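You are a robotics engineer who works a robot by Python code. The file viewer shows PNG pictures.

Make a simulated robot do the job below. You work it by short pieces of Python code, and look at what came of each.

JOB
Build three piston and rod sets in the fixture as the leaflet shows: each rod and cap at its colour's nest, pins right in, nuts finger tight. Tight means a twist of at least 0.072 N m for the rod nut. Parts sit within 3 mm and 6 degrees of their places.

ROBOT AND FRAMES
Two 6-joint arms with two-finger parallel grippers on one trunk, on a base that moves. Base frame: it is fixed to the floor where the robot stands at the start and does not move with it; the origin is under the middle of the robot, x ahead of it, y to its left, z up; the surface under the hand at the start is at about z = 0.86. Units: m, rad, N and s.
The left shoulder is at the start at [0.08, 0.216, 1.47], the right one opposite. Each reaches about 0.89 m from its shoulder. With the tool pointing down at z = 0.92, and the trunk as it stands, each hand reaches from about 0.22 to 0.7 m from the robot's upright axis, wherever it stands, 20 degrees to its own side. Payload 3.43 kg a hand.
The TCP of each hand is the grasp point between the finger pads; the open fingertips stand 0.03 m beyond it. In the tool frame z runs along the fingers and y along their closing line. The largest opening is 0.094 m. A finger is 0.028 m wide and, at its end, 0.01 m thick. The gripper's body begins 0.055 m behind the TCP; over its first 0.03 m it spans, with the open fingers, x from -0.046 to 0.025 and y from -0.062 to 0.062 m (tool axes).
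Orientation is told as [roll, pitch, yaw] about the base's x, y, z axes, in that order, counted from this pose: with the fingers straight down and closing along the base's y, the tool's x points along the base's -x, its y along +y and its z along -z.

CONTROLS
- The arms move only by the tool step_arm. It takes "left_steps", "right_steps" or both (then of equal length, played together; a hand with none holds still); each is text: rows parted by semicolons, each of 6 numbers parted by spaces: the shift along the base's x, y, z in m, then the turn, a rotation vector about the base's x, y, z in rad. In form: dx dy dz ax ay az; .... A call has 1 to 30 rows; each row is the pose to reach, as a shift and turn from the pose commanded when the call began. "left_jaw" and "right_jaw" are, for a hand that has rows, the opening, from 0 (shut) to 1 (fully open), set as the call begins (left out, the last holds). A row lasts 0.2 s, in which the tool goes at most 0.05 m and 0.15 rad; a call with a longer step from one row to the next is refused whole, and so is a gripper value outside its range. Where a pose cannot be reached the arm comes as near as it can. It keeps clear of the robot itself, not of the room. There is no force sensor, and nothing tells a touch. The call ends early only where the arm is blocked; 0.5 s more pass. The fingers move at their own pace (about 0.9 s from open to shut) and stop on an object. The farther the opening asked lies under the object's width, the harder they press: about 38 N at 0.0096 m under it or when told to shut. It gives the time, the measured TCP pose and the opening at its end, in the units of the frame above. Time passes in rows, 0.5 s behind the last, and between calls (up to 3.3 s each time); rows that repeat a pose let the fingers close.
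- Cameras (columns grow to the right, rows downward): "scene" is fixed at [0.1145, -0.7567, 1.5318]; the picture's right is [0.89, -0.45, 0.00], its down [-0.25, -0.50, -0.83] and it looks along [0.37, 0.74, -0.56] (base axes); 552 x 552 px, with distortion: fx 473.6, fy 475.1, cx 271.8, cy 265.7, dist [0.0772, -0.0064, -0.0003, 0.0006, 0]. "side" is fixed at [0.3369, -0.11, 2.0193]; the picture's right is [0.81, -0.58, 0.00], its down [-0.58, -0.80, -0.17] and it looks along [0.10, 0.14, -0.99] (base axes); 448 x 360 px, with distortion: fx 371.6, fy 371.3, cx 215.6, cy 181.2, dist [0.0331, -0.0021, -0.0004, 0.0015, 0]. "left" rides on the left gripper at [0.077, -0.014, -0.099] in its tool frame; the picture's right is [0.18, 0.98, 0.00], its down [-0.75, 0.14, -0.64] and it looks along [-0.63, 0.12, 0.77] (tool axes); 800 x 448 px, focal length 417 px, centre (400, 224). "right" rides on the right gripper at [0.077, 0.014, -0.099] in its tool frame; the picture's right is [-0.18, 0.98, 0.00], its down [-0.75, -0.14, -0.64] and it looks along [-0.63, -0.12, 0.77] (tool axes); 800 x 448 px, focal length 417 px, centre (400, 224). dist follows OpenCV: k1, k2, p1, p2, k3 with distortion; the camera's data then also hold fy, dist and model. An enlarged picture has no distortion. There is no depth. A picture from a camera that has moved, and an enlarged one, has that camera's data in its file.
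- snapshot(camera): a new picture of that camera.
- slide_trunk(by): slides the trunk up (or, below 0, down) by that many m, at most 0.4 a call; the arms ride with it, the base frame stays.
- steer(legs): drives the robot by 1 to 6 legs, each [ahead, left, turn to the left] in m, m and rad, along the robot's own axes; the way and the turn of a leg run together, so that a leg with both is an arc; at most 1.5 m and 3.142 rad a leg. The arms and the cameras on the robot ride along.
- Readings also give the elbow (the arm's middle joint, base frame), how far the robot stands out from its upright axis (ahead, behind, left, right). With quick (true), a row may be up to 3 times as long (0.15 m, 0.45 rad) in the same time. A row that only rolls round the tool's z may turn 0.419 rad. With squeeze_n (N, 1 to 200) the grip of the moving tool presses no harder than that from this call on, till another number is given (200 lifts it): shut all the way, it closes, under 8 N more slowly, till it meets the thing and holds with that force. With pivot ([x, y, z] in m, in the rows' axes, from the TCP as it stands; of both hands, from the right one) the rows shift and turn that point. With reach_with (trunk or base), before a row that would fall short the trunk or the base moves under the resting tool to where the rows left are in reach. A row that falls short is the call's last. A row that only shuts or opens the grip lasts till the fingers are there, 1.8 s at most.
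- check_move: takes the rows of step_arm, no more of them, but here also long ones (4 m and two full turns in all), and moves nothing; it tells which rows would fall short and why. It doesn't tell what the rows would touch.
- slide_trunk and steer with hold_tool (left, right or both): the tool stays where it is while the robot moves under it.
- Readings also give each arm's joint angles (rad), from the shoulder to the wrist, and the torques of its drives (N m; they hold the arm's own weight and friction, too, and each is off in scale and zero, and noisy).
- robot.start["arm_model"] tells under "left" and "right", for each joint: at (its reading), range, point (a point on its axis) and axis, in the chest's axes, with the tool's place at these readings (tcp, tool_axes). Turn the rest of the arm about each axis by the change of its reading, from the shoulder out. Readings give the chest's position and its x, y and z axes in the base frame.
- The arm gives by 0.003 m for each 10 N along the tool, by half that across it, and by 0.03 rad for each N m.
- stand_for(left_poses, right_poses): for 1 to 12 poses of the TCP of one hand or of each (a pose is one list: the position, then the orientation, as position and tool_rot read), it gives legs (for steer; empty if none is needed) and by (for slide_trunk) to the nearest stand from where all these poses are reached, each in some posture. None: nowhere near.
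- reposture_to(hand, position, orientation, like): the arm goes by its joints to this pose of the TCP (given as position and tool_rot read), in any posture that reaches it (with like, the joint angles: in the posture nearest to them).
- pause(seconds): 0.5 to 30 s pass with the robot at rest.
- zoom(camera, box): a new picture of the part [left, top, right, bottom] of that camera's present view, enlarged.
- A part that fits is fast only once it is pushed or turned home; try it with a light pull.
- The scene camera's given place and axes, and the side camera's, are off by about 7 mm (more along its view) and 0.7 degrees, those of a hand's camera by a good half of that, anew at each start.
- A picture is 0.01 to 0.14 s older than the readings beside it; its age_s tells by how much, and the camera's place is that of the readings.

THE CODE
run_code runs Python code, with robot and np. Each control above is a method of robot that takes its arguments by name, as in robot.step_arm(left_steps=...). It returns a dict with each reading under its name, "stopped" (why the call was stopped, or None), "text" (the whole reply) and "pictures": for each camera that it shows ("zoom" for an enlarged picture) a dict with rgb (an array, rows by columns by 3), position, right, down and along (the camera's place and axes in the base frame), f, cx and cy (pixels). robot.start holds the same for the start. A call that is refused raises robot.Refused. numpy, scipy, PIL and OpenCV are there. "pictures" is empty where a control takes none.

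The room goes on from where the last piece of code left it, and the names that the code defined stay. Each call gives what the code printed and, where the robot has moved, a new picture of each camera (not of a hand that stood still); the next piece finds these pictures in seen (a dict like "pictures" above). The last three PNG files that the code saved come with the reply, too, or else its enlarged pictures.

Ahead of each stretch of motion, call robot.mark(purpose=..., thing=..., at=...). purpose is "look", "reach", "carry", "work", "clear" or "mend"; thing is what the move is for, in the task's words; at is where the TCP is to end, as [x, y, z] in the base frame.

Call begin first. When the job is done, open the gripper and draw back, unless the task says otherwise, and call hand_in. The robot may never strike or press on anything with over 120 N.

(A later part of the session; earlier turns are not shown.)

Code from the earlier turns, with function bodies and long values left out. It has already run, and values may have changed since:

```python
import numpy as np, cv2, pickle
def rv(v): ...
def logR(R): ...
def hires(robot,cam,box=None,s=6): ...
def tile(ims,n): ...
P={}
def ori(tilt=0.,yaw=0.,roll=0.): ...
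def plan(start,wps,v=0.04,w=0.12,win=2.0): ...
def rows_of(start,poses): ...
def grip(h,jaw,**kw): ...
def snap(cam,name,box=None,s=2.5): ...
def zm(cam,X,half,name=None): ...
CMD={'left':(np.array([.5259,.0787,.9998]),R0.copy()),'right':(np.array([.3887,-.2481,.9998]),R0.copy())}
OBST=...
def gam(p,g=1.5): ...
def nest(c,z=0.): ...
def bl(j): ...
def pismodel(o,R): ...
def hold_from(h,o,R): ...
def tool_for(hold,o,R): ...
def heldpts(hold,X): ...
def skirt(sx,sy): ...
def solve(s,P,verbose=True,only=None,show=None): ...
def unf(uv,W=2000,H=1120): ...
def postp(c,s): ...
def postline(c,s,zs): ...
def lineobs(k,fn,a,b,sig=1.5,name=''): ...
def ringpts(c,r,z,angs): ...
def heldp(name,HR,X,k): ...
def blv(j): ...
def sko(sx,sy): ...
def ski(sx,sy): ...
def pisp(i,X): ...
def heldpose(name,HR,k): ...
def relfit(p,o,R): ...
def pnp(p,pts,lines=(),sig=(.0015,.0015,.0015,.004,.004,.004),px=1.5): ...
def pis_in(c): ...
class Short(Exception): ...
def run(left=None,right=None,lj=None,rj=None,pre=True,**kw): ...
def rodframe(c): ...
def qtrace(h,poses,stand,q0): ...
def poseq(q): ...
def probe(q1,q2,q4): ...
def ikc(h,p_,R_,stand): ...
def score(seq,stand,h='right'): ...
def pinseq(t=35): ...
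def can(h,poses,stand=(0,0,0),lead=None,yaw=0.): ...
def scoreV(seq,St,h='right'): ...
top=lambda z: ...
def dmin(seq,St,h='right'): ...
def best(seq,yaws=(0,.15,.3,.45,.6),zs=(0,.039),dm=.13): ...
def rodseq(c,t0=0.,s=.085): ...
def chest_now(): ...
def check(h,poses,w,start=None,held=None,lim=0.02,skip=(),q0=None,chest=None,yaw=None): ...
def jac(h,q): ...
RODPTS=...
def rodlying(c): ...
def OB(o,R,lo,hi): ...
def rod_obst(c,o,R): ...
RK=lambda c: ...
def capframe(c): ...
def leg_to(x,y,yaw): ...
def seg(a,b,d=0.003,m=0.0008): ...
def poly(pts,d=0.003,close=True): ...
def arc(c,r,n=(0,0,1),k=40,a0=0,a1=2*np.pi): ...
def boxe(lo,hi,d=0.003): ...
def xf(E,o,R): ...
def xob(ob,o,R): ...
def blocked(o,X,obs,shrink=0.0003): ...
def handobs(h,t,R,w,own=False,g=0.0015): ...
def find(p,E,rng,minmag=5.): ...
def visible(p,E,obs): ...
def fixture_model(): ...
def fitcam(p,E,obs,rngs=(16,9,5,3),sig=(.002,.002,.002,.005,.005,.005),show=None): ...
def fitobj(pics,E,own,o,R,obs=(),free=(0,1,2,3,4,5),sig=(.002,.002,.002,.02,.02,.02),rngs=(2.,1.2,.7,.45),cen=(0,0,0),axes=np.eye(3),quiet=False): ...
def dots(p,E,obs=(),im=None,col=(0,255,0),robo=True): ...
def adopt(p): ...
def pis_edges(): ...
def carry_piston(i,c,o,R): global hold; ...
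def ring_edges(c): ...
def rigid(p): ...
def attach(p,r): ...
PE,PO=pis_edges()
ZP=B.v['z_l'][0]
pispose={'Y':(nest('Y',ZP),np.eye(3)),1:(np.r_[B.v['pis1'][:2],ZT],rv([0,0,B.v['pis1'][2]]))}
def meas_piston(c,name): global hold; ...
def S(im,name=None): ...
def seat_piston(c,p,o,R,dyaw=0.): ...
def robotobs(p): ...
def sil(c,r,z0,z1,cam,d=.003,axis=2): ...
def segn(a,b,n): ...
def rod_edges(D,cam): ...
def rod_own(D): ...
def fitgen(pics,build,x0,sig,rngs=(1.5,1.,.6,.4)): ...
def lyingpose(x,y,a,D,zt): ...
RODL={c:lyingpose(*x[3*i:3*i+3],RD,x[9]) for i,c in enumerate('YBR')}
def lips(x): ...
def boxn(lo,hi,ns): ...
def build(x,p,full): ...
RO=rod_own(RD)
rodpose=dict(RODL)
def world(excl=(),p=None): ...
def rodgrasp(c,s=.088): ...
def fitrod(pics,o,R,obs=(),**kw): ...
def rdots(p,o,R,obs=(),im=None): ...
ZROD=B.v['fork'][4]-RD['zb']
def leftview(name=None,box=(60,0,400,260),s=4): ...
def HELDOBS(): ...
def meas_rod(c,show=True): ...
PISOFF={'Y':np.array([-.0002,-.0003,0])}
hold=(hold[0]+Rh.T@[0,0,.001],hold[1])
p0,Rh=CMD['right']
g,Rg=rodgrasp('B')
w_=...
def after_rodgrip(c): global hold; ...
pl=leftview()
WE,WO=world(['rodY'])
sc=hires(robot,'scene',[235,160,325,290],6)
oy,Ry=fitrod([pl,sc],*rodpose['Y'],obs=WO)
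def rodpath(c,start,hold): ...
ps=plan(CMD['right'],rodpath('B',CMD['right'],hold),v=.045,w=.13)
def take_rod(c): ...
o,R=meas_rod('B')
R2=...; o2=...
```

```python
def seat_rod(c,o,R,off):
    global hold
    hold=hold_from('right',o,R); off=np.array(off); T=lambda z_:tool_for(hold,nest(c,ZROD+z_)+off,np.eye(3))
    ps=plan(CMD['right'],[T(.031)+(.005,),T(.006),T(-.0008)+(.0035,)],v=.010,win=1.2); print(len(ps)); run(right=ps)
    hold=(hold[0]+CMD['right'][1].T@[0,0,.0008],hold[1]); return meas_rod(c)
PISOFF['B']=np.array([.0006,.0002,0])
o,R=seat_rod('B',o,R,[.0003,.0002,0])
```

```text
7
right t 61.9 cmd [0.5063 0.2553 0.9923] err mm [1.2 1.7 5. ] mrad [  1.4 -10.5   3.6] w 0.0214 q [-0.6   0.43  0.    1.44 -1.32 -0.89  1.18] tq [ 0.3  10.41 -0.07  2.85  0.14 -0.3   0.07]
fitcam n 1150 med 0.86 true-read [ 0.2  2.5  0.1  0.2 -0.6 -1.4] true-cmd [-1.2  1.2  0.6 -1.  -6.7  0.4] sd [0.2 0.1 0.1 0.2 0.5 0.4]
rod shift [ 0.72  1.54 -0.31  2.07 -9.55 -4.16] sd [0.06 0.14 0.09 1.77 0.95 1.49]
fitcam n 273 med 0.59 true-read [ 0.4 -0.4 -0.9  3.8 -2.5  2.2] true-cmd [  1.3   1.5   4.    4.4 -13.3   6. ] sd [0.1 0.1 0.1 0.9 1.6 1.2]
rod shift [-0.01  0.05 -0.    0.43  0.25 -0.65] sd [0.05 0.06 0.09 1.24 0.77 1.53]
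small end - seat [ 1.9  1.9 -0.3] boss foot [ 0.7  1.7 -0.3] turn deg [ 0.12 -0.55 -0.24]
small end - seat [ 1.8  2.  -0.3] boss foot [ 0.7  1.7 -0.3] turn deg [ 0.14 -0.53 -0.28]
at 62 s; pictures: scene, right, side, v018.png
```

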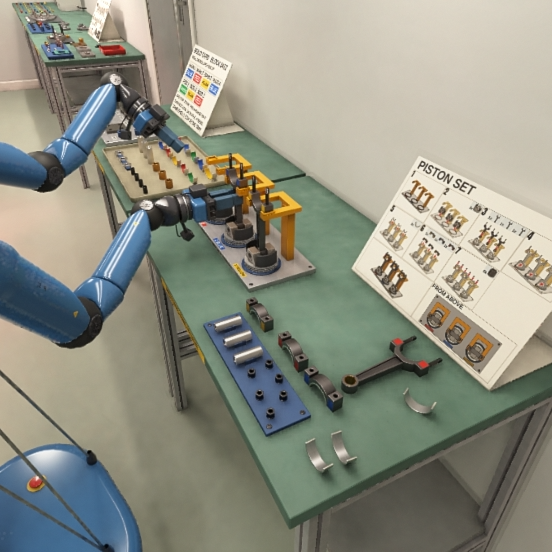

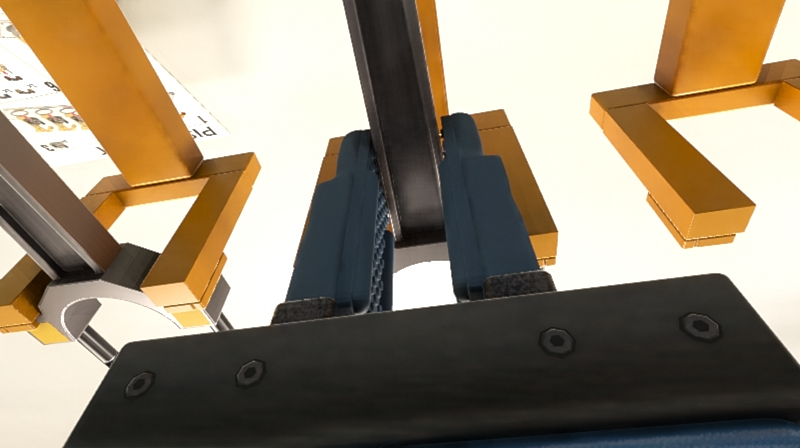

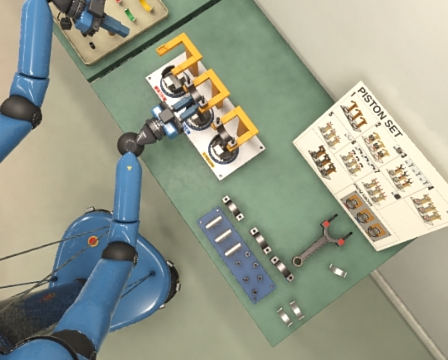

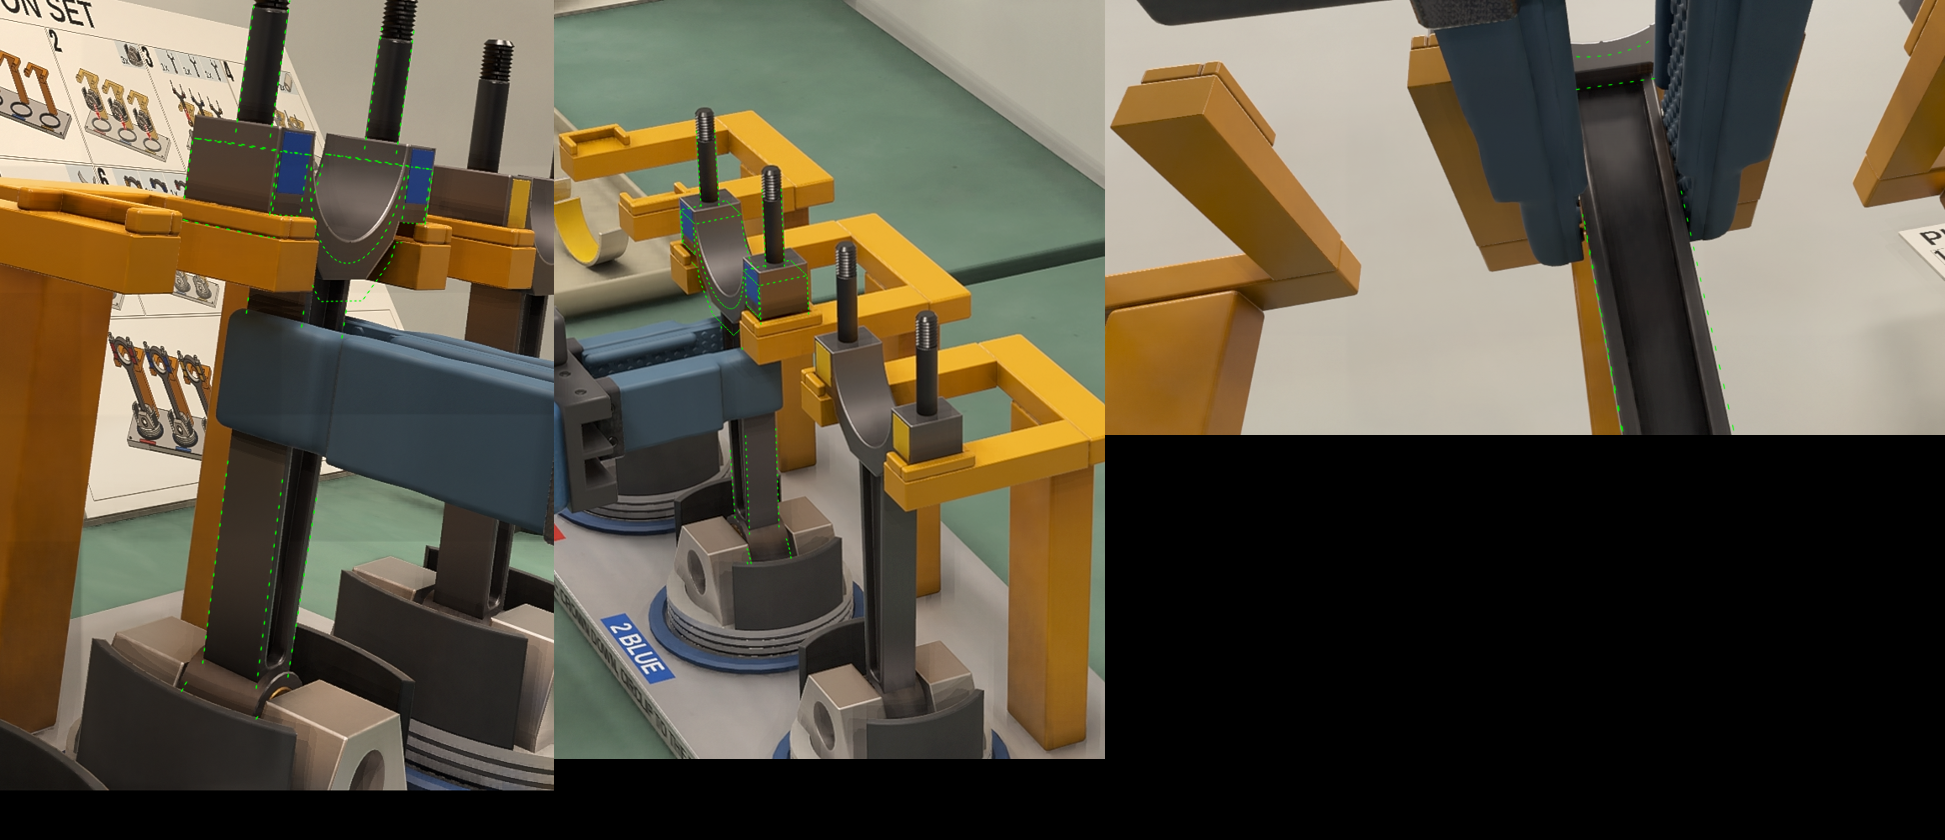

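```python
hold=(hold[0]+CMD['right'][1].T@[0,0,.0045],hold[1]); o,R=meas_rod('B')
```

```text
fitcam n 1161 med 0.86 true-read [ 0.2  2.5  0.1  0.2 -0.6 -1.4] true-cmd [-1.2  1.2  0.5 -1.  -6.7  0.4] sd [0.2 0.1 0.1 0.2 0.5 0.4]
rod shift [ 0.66  1.59  0.45  2.55 -9.28 -4.57] sd [0.05 0.1  0.04 1.06 0.73 1.36]
fitcam n 274 med 0.59 true-read [ 0.4 -0.4 -0.9  3.9 -2.6  2.2] true-cmd [  1.3   1.5   4.    4.5 -13.4   6. ] sd [0.1 0.1 0.1 0.9 1.6 1.2]
rod shift [-0.04  0.15  0.01  1.1   0.54 -0.47] sd [0.04 0.05 0.04 0.86 0.64 1.35]
small end - seat [1.8 2.  4.9] boss foot [0.6 1.7 4.9] turn deg [ 0.15 -0.53 -0.26]
small end - seat [1.7 2.3 5. ] boss foot [0.6 1.8 5. ] turn deg [ 0.21 -0.5  -0.29]
at 62 s; pictures: v019.png
```

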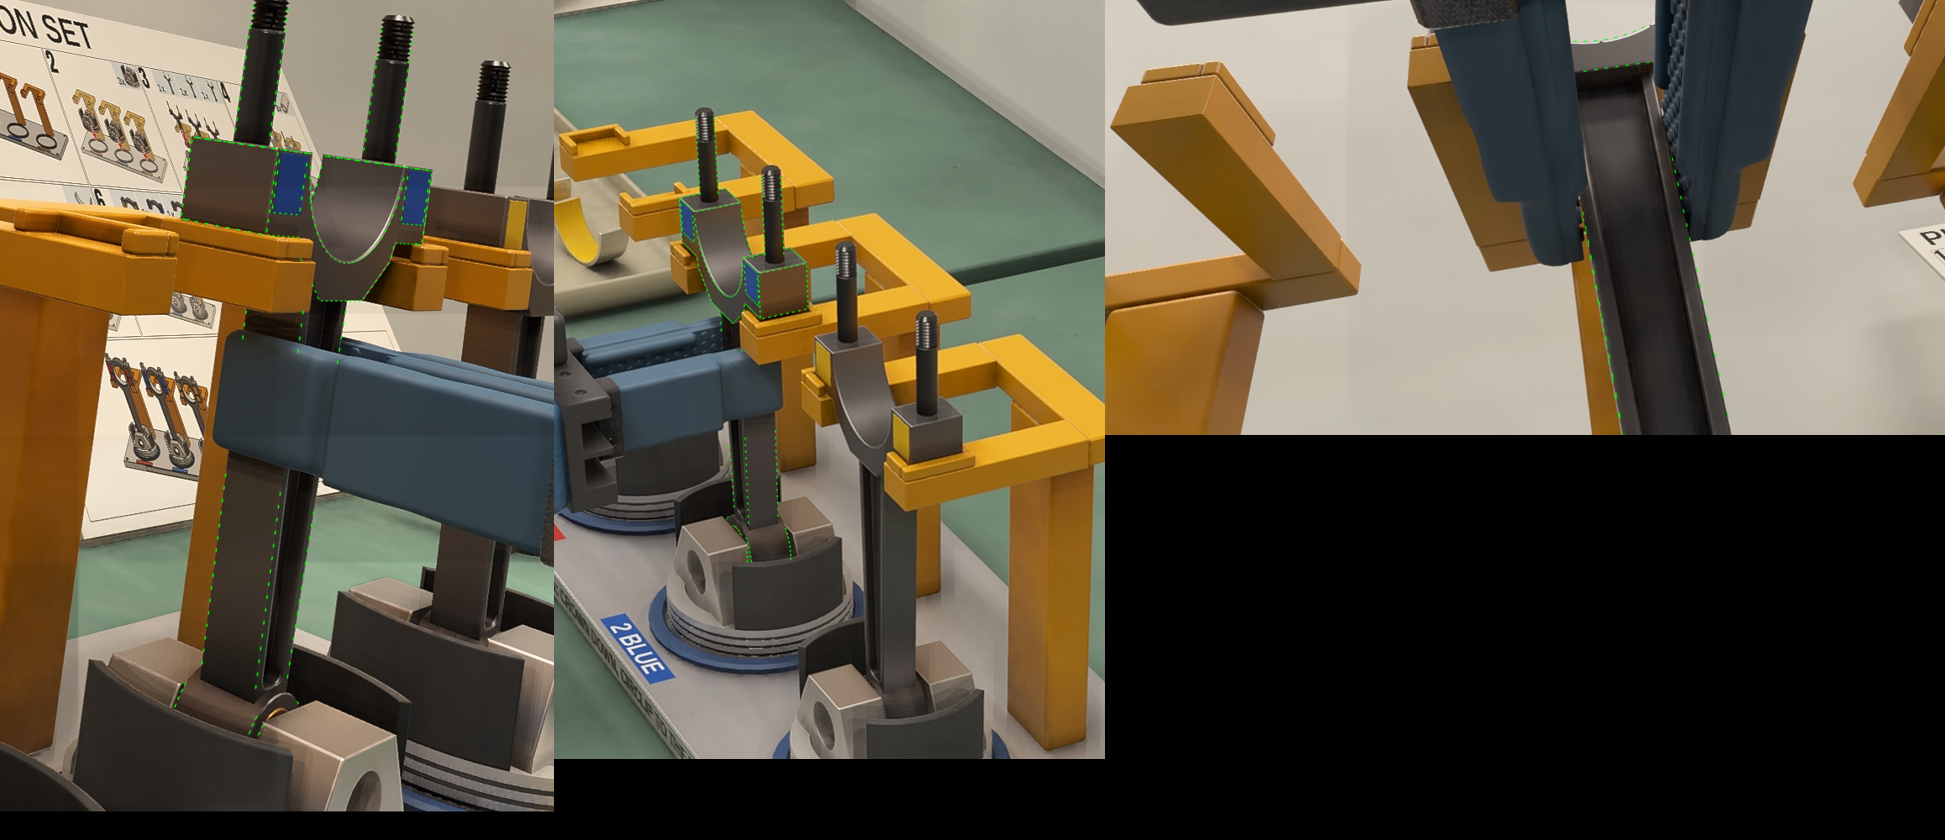

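```python
import inspect, time
t,Rt=CMD['right']
tg=t+[-.0003,-.0015,.0065]
robot.mark(purpose='mend',thing='blue rod',at=tg.tolist())
run(right=plan(CMD['right'],[(t+[0,0,.005],Rt,.01),(tg,Rt,.004)]))
hold=(hold[0]+Rt.T@np.array([0,0,-.0045]),hold[1])
o,R=meas_rod('B')
```

```text
right t 63.7 cmd [0.506  0.2538 0.9988] err mm [ 1.5 -0.1 -1. ] mrad [-3.6  0.8  2.6] w 0.0214 q [-0.6   0.42  0.    1.47 -1.3  -0.9   1.15] tq [ 0.77 17.96 -0.07  8.11 -1.55  0.91  0.03]
fitcam n 1213 med 0.87 true-read [-1.3  2.9 -0.3 -0.9 -2.6 -0.1] true-cmd [-0.   1.2 -0.2 -1.3 -5.8  0.4] sd [0.2 0.1 0.1 0.2 0.5 0.4]
rod shift [ 0.94  1.13 -1.11 -0.3   0.89 -3.2 ] sd [0.04 0.1  0.04 1.08 0.7  1.3 ]
fitcam n 274 med 0.75 true-read [ 0.8  0.5 -0.5  2.4  1.   1.1] true-cmd [ 1.4  0.8 -1.6 -1.4  1.7  4.3] sd [0.2 0.1 0.1 1.  1.9 1.4]
rod shift [ 0.01 -0.04  0.01 -0.33 -0.12 -0.41] sd [0.04 0.04 0.04 0.82 0.62 1.29]
small end - seat [ 0.9 -0.2  5.4] boss foot [ 1.  -0.2  5.4] turn deg [-0.02  0.05 -0.18]
small end - seat [ 0.9 -0.3  5.4] boss foot [ 1.  -0.2  5.4] turn deg [-0.04  0.04 -0.21]
at 64 s; pictures: scene, right, side, v020.png
```

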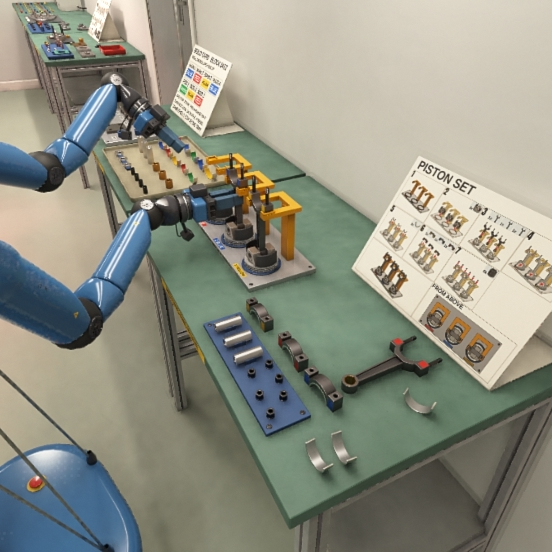

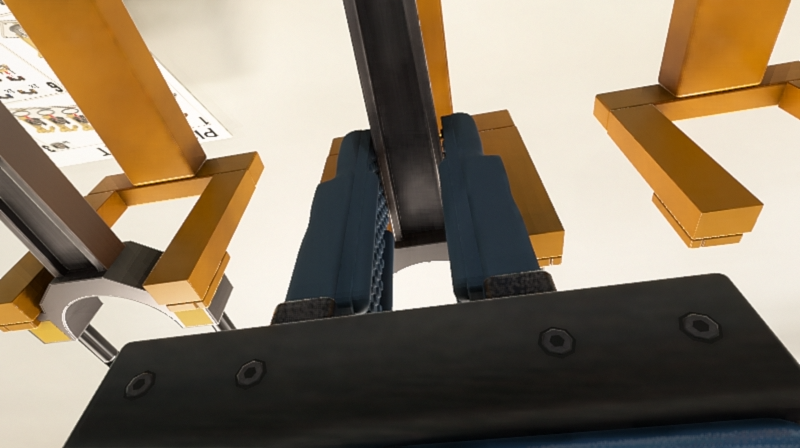

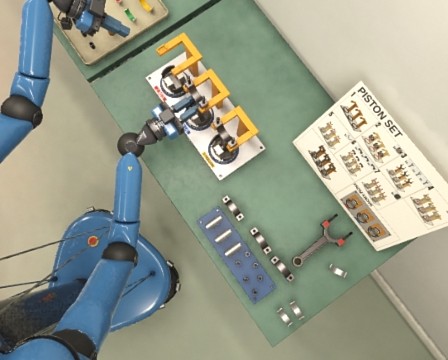

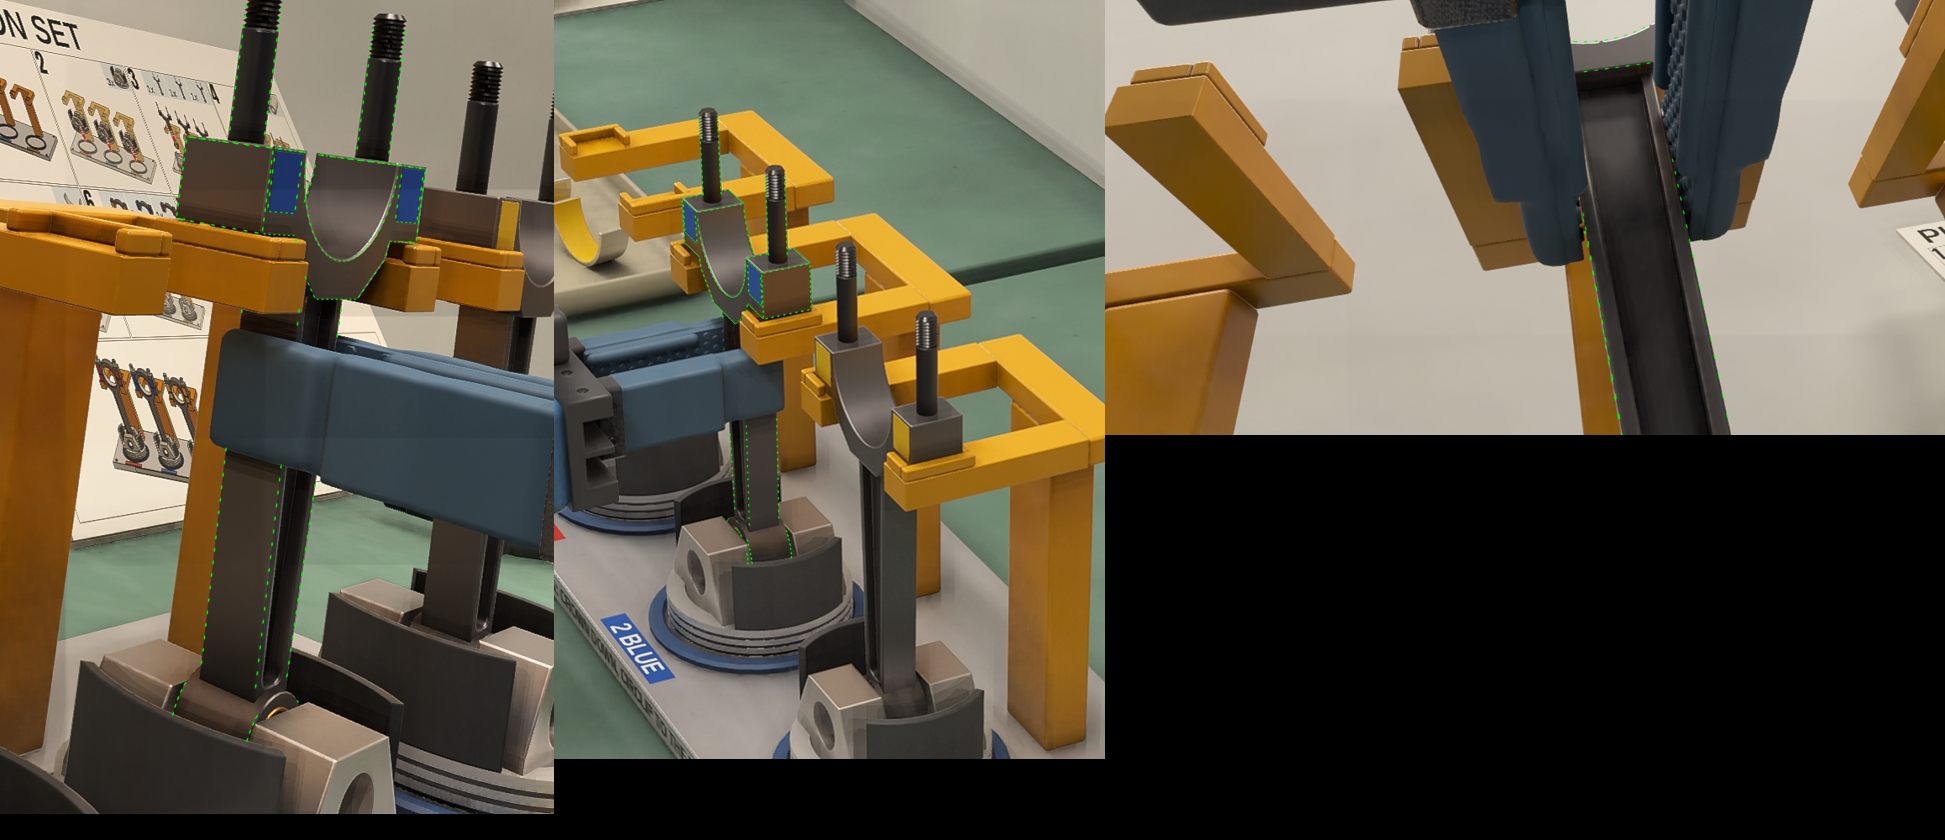

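```python
hold=hold_from('right',o,R)
t,Rt=CMD['right']
tg=t+[-.001,.0003,-.0060]
robot.mark(purpose='carry',thing='blue rod',at=tg.tolist())
run(right=plan(CMD['right'],[(t+[-.001,.0003,0],Rt,.003),(t+[-.001,.0003,-.0005],Rt,.003),(tg,Rt,.004)]))
o,R=meas_rod('B')
```

```text
right t 64.7 cmd [0.505  0.2541 0.9928] err mm [ 1.9 -2.   3.3] mrad [-8.6 -6.2  3.7] w 0.0215 q [-0.6   0.42  0.    1.46 -1.31 -0.89  1.16] tq [-1.33 14.4  -0.06  4.83 -0.08  0.67  0.24]
fitcam n 1157 med 0.87 true-read [-0.   2.7 -0.3 -0.2 -0.6 -2.2] true-cmd [-0.4  0.8  0.2 -0.9 -6.1  0.1] sd [0.2 0.1 0.1 0.2 0.5 0.4]
rod shift [  0.13  -2.06   4.66 -19.25  -3.41   2.7 ] sd [0.05 0.11 0.04 1.18 0.75 1.29]
fitcam n 275 med 0.63 true-read [ 0.6  0.7 -0.1  3.9 -1.   3.7] true-cmd [ 1.6 -1.1  2.6 -5.6 -7.2  5.6] sd [0.1 0.1 0.1 1.  1.7 1.3]
rod shift [-0.03  0.09  0.    0.86  0.41  0.01] sd [0.04 0.04 0.04 0.83 0.65 1.31]
small end - seat [ 0.3 -3.8  4.1] boss foot [-0.  -1.2  4. ] turn deg [-1.14 -0.15 -0.05]
small end - seat [ 0.3 -3.6  4.1] boss foot [-0.  -1.2  4.1] turn deg [-1.09 -0.13 -0.05]
at 65 s; pictures: scene, right, side, v021.png
```

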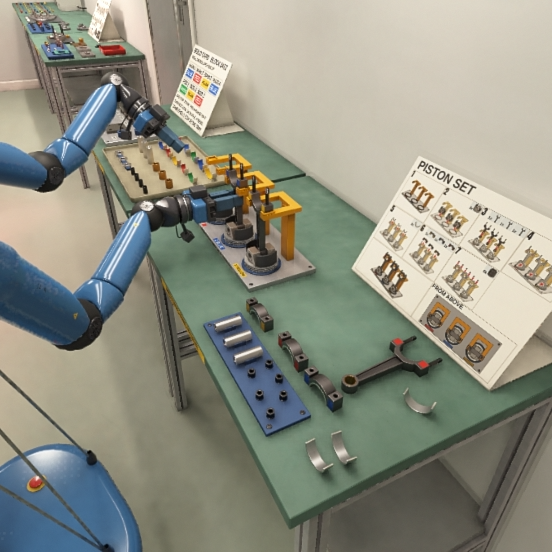

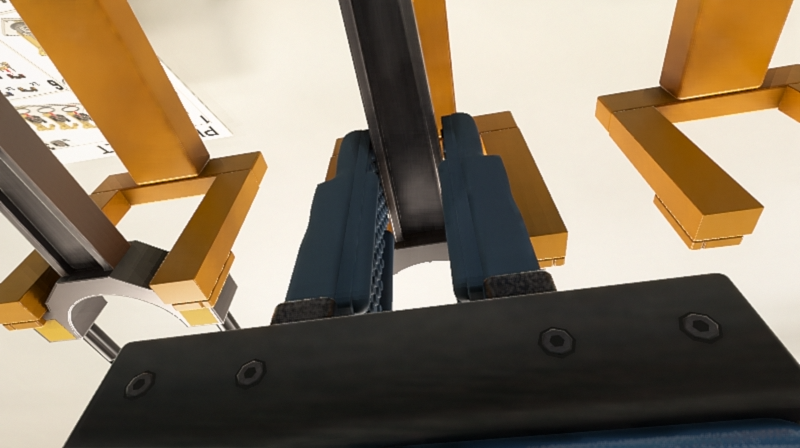

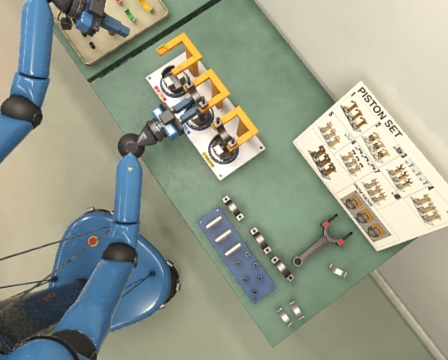

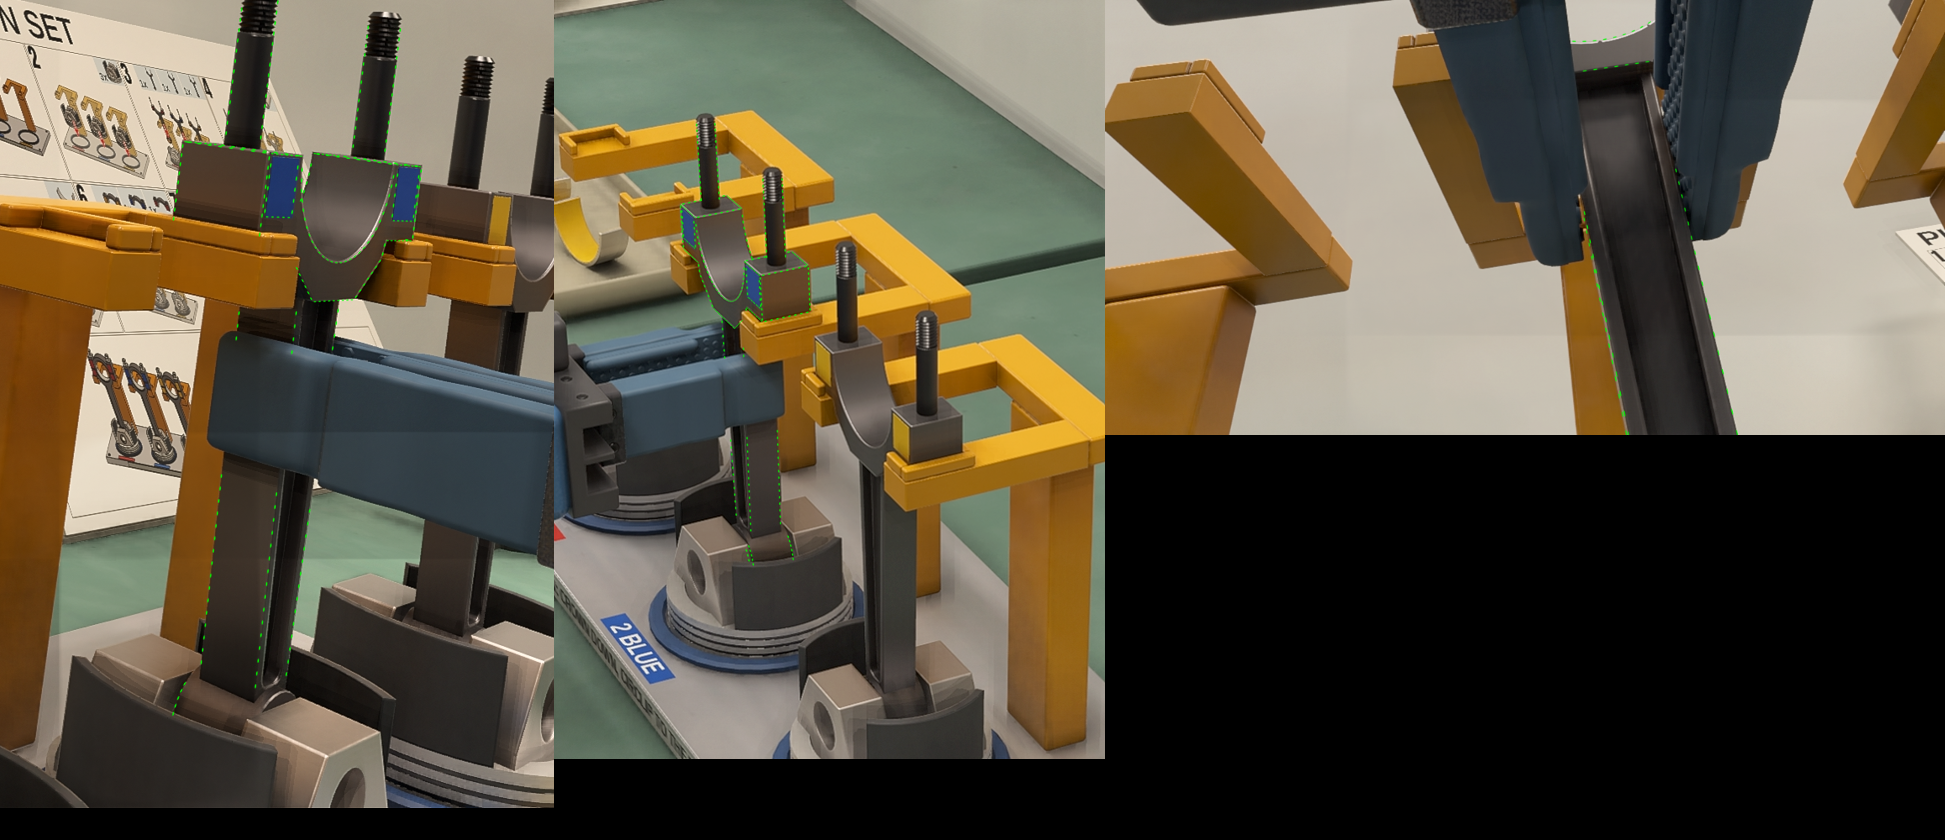

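```python
t,Rt=CMD['right']
tg=t+[0,.0018,.0012]
robot.mark(purpose='mend',thing='blue rod',at=tg.tolist())
run(right=plan(CMD['right'],[(tg,Rt,.003)]))
o,R=meas_rod('B')
```

```text
right t 65.6 cmd [0.505  0.2559 0.994 ] err mm [ 0.7 -1.7 -1.1] mrad [ 1.9 -2.   5.6] w 0.0214 q [-0.6   0.42  0.    1.45 -1.31 -0.89  1.18] tq [-1.1  18.26 -0.06  7.69 -1.48  1.43 -0.1 ]
fitcam n 1157 med 0.87 true-read [-0.3  2.7 -0.3 -0.  -2.4 -1. ] true-cmd [-0.3  0.8  0.1 -0.9 -6.1  0.3] sd [0.2 0.1 0.1 0.2 0.5 0.4]
rod shift [ -0.43  -2.28   0.22 -18.45  -0.45  -0.05] sd [0.05 0.11 0.05 1.31 0.8  1.42]
fitcam n 274 med 0.54 true-read [ 0.8  0.4 -0.5  3.8 -4.  -0. ] true-cmd [ 1.1 -1.  -2.   5.1 -5.3  4.5] sd [0.1 0.1 0.1 0.9 1.6 1.2]
rod shift [-0.04  0.16 -0.03  1.24  0.64  0.3 ] sd [0.04 0.04 0.05 0.91 0.7  1.43]
small end - seat [-0.5 -2.1  0.8] boss foot [-0.5  0.3  0.8] turn deg [-1.09  0.02 -0.21]
small end - seat [-0.6 -1.8  0.8] boss foot [-0.5  0.5  0.8] turn deg [-1.02  0.05 -0.19]
at 66 s; pictures: scene, right, side, v022.png
```

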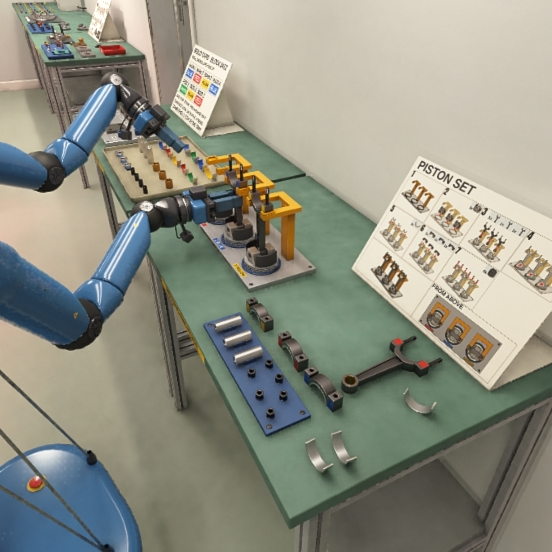

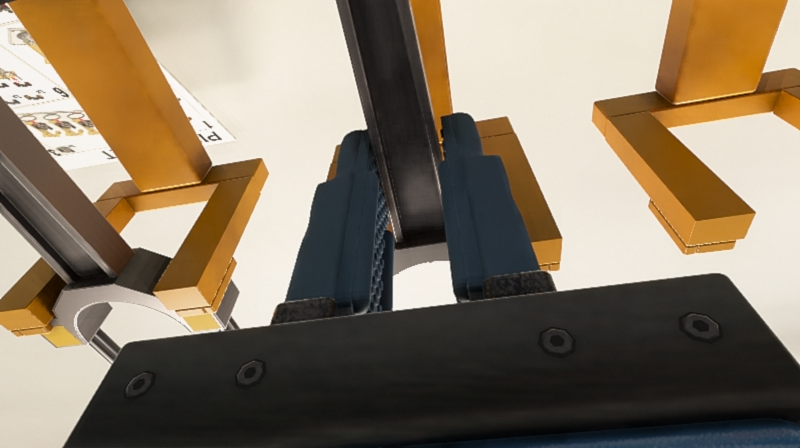

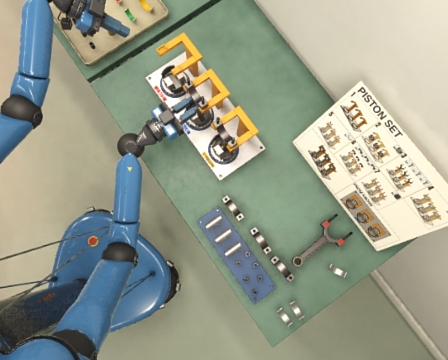

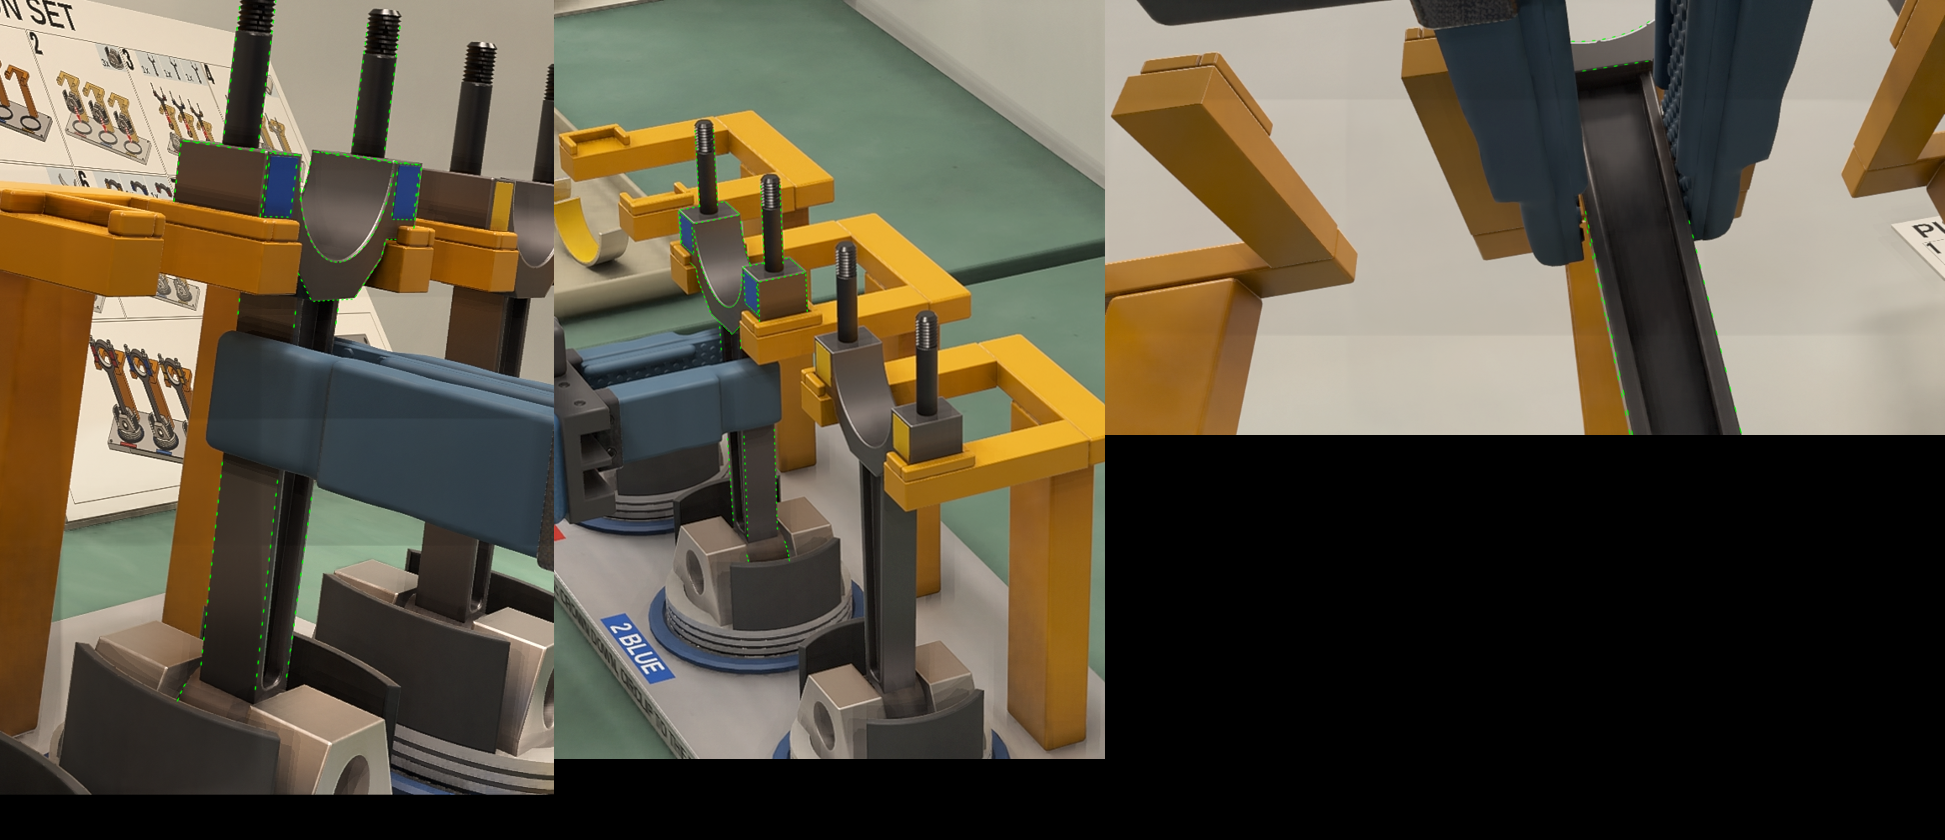

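```python
rodpose['B']=(nest('B',ZROD)+[-.0004,.0004,0],np.eye(3)); rod_obst('B',*rodpose['B'])
gR=rodgrasp('R'); print(gR[0], RODL['R'][0], np.degrees(np.arctan2(RODL['R'][1][1,2],RODL['R'][1][0,2])))
print(RK('R'), list(OBST))
t,Rt=CMD['right']
aR=np.degrees(np.arctan2(RODL['R'][1][1,2],RODL['R'][1][0,2]))
wp=[(t+[-.055,0,0],Rt,.025),([.43,.16,1.02],ori(80)),([.44,0.0,1.02],ori(50,aR*.3)),([gR[0][0]-.015,gR[0][1]+.06,.985],ori(12,aR*.9)),(gR[0]+[0,0,.04],gR[1],.025),(gR[0]+[0,0,.028],gR[1],.015)]
pl_=plan(CMD['right'],wp); print(len(pl_))
check('right',pl_,.045)
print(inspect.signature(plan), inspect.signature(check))
print(robot.check_move(right_steps=rows_of(CMD['right'],pl_))['text'] if True else '')
```

```text
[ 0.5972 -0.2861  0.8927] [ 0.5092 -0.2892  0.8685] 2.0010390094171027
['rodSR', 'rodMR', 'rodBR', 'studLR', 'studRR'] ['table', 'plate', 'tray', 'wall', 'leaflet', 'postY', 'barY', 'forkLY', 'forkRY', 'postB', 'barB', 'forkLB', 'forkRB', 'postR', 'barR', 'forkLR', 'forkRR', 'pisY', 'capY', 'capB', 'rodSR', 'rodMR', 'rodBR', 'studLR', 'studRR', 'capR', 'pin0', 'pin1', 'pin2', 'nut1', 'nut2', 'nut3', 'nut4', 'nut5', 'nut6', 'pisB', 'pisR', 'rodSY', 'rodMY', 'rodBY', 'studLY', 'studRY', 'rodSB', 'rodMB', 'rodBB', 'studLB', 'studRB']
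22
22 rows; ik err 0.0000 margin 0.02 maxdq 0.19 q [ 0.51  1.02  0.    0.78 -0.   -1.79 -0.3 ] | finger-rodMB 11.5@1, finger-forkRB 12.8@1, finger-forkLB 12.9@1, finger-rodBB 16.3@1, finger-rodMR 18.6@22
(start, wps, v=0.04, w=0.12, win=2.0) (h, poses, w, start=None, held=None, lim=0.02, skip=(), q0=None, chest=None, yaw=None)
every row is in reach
at 66 s; pictures: scene, side
```

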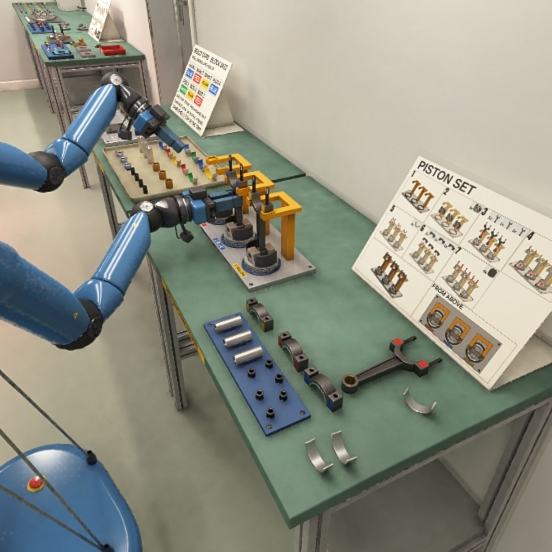

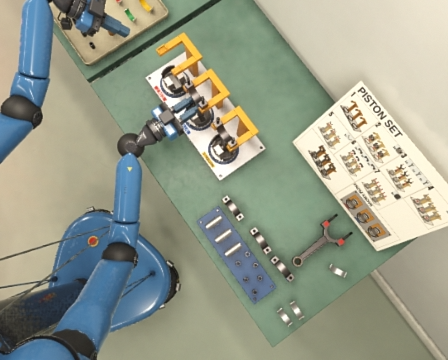

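```python
robot.mark(purpose='clear',thing='blue rod',at=(t+[-.055,0,0]).tolist())
grip('right',.45)
wp=wp[:-2]+[(gR[0]+[0,0,.035],gR[1],.03),(gR[0],gR[1],.015)]
pl_=plan(CMD['right'],wp); check('right',pl_,.042)
robot.mark(purpose='reach',thing='red rod',at=gR[0].tolist())
run(right=pl_)
p=snap('right','Rg0',s=1.5); WE,WO=world(['rodR'],p); fitcam(p,WE,WO+[xob(b,*RODL['R']) for b in RO]); S(rdots(gam(p,1.3),*RODL['R'],WO))
```

```text
right t 67.3 cmd [0.505  0.2559 0.994 ] err mm [ 0.9 -1.2 -1.3] mrad [-5.1  2.2  1.6] w 0.0423 q [-0.6   0.42  0.    1.45 -1.31 -0.9   1.16] tq [-0.12 16.17 -0.04  6.06 -0.99  0.44  0.1 ]
23 rows; ik err 0.0000 margin 0.02 maxdq 0.20 q [ 0.51  1.01  0.    0.71 -0.   -1.71 -0.3 ] | finger-table 3.0@23, finger-rodMB 10.0@1, finger-rodMR 10.5@22, finger-forkRB 12.8@1, finger-forkLB 12.9@1, finger-rodBB 16.3@1, finger-rodBR 17.9@23
right t 72.3 cmd [ 0.5972 -0.2861  0.8927] err mm [ 0.5 -0.4 -1.1] mrad [1.9 2.1 5.1] w 0.0423 q [ 0.52  1.02  0.    0.69  0.   -1.71 -0.3 ] tq [ 0.35 21.36 -0.05  5.74 -0.01  0.11  0.05]
numpy/_core/fromnumeric.py:3860: RuntimeWarning: Mean of empty slice.
  return _methods._mean(a, axis=axis, dtype=dtype,
numpy/_core/_methods.py:144: RuntimeWarning: invalid value encountered in scalar divide
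  ret = ret.dtype.type(ret / rcount)
fitcam n 0 med nan true-read [0. 0. 0. 0. 0. 0.] true-cmd [ 0.4  0.2 -0.9  1.7  2.3  3.8] sd [2. 2. 2. 5. 5. 5.]
at 72 s; pictures: scene, right, side, v023.png
```

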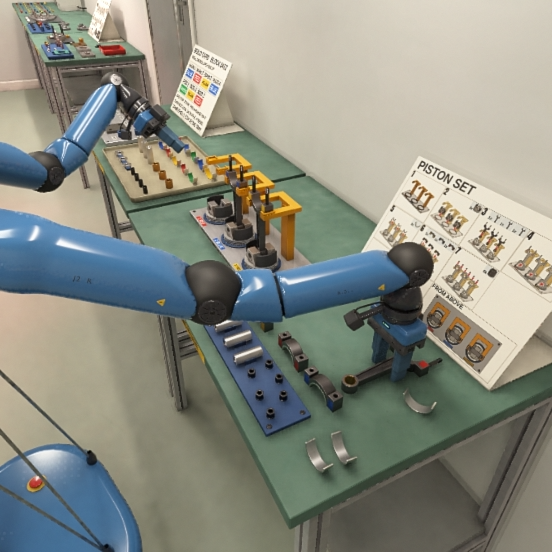

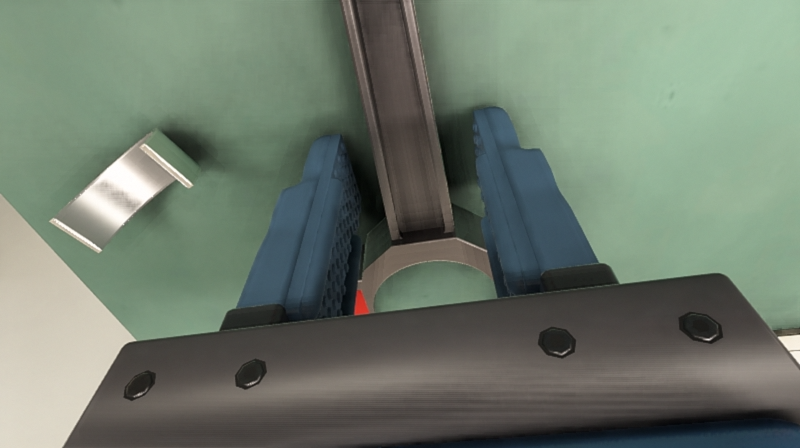

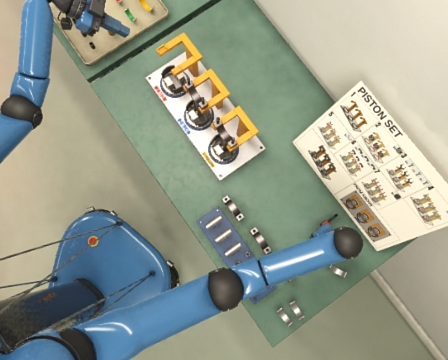

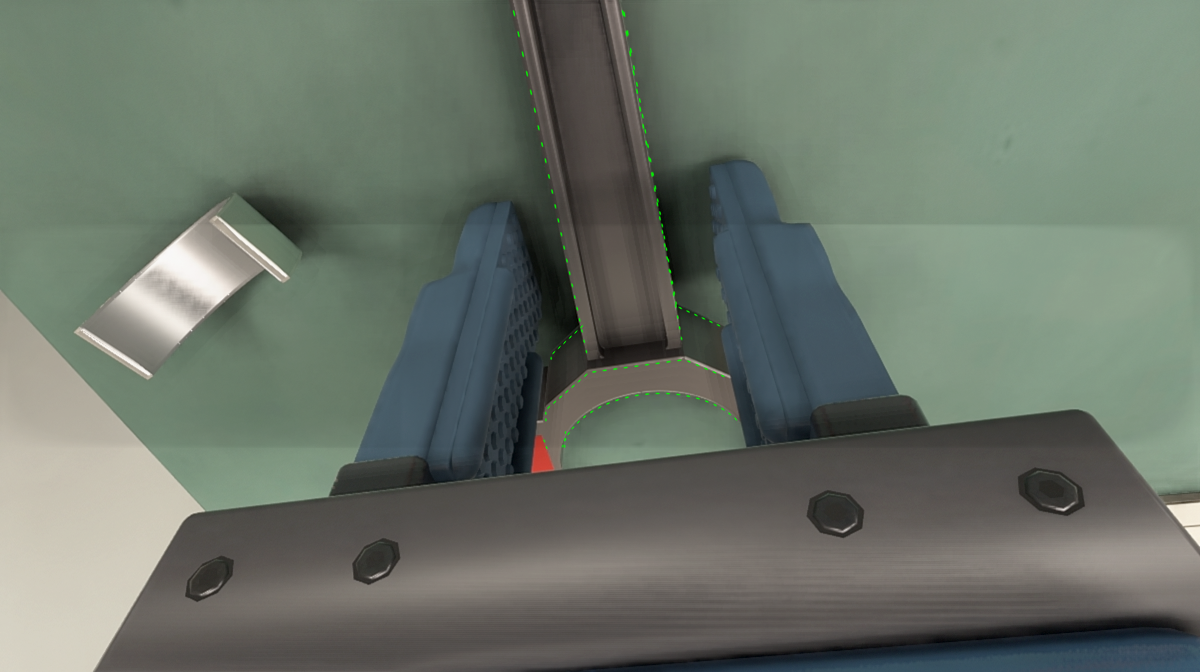

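```python
ps=snap('right','ShFarR',[30,105,230,275],5)
grip('right',0.)
o,R=after_rodgrip('R')
wp=rodpath('R',CMD['right'],hold); pl_=plan(CMD['right'],wp)
rp=np.array([[x_,y_,z_] for x_ in(-.0105,.0105) for y_,z_ in((0,-.0155),(.015,0),(-.015,0),(.011,.03),(-.011,.03),(.011,.06),(-.011,.06),(.011,.1),(-.011,.1),(.042,.128),(-.042,.128),(.042,.148),(-.042,.148),(.038,.187),(-.038,.187),(.02,.118),(-.02,.118),(.01,-.011),(-.01,-.011))])
check('right',pl_,.021,held=heldpts(hold,rp),skip=RK('R'))
print(robot.check_move(right_steps=rows_of(CMD['right'],pl_[:30]))['text'],len(pl_))
```

```text
right t 73.3 cmd [ 0.5972 -0.2861  0.8927] err mm [ 0.1 -0.2 -1.1] mrad [4.  0.1 5.1] w 0.0214 q [ 0.52  1.01  0.    0.69  0.   -1.71 -0.3 ] tq [ 0.03 21.3  -0.06  5.65  0.06  0.14  0.05]
fitcam n 0 med nan true-read [0. 0. 0. 0. 0. 0.] true-cmd [ 0.   0.4 -0.9  3.1  1.2  3.7] sd [2. 2. 2. 5. 5. 5.]
rod shift [ 0.1   0.69 -0.58 -5.53  1.09  3.88] sd [0.15 0.09 0.21 6.42 2.29 1.72]
[0.0879 0.0002 0.0238]
28 rows; ik err 0.0000 margin 0.13 maxdq 0.25 q [-0.75  0.79  0.    0.92 -1.48 -0.99  1.4 ] | held-table -0.5@1, held-pisR 3.4@28, finger-table 4.2@1, finger-forkRR 6.6@28, finger-forkLR 7.1@26, held-capB 10.2@6, held-capR 10.2@7, held-forkRR 17.9@28, held-forkLR 17.9@28
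every row is in reach 28
at 73 s; pictures: scene, right, side, v024.png
```

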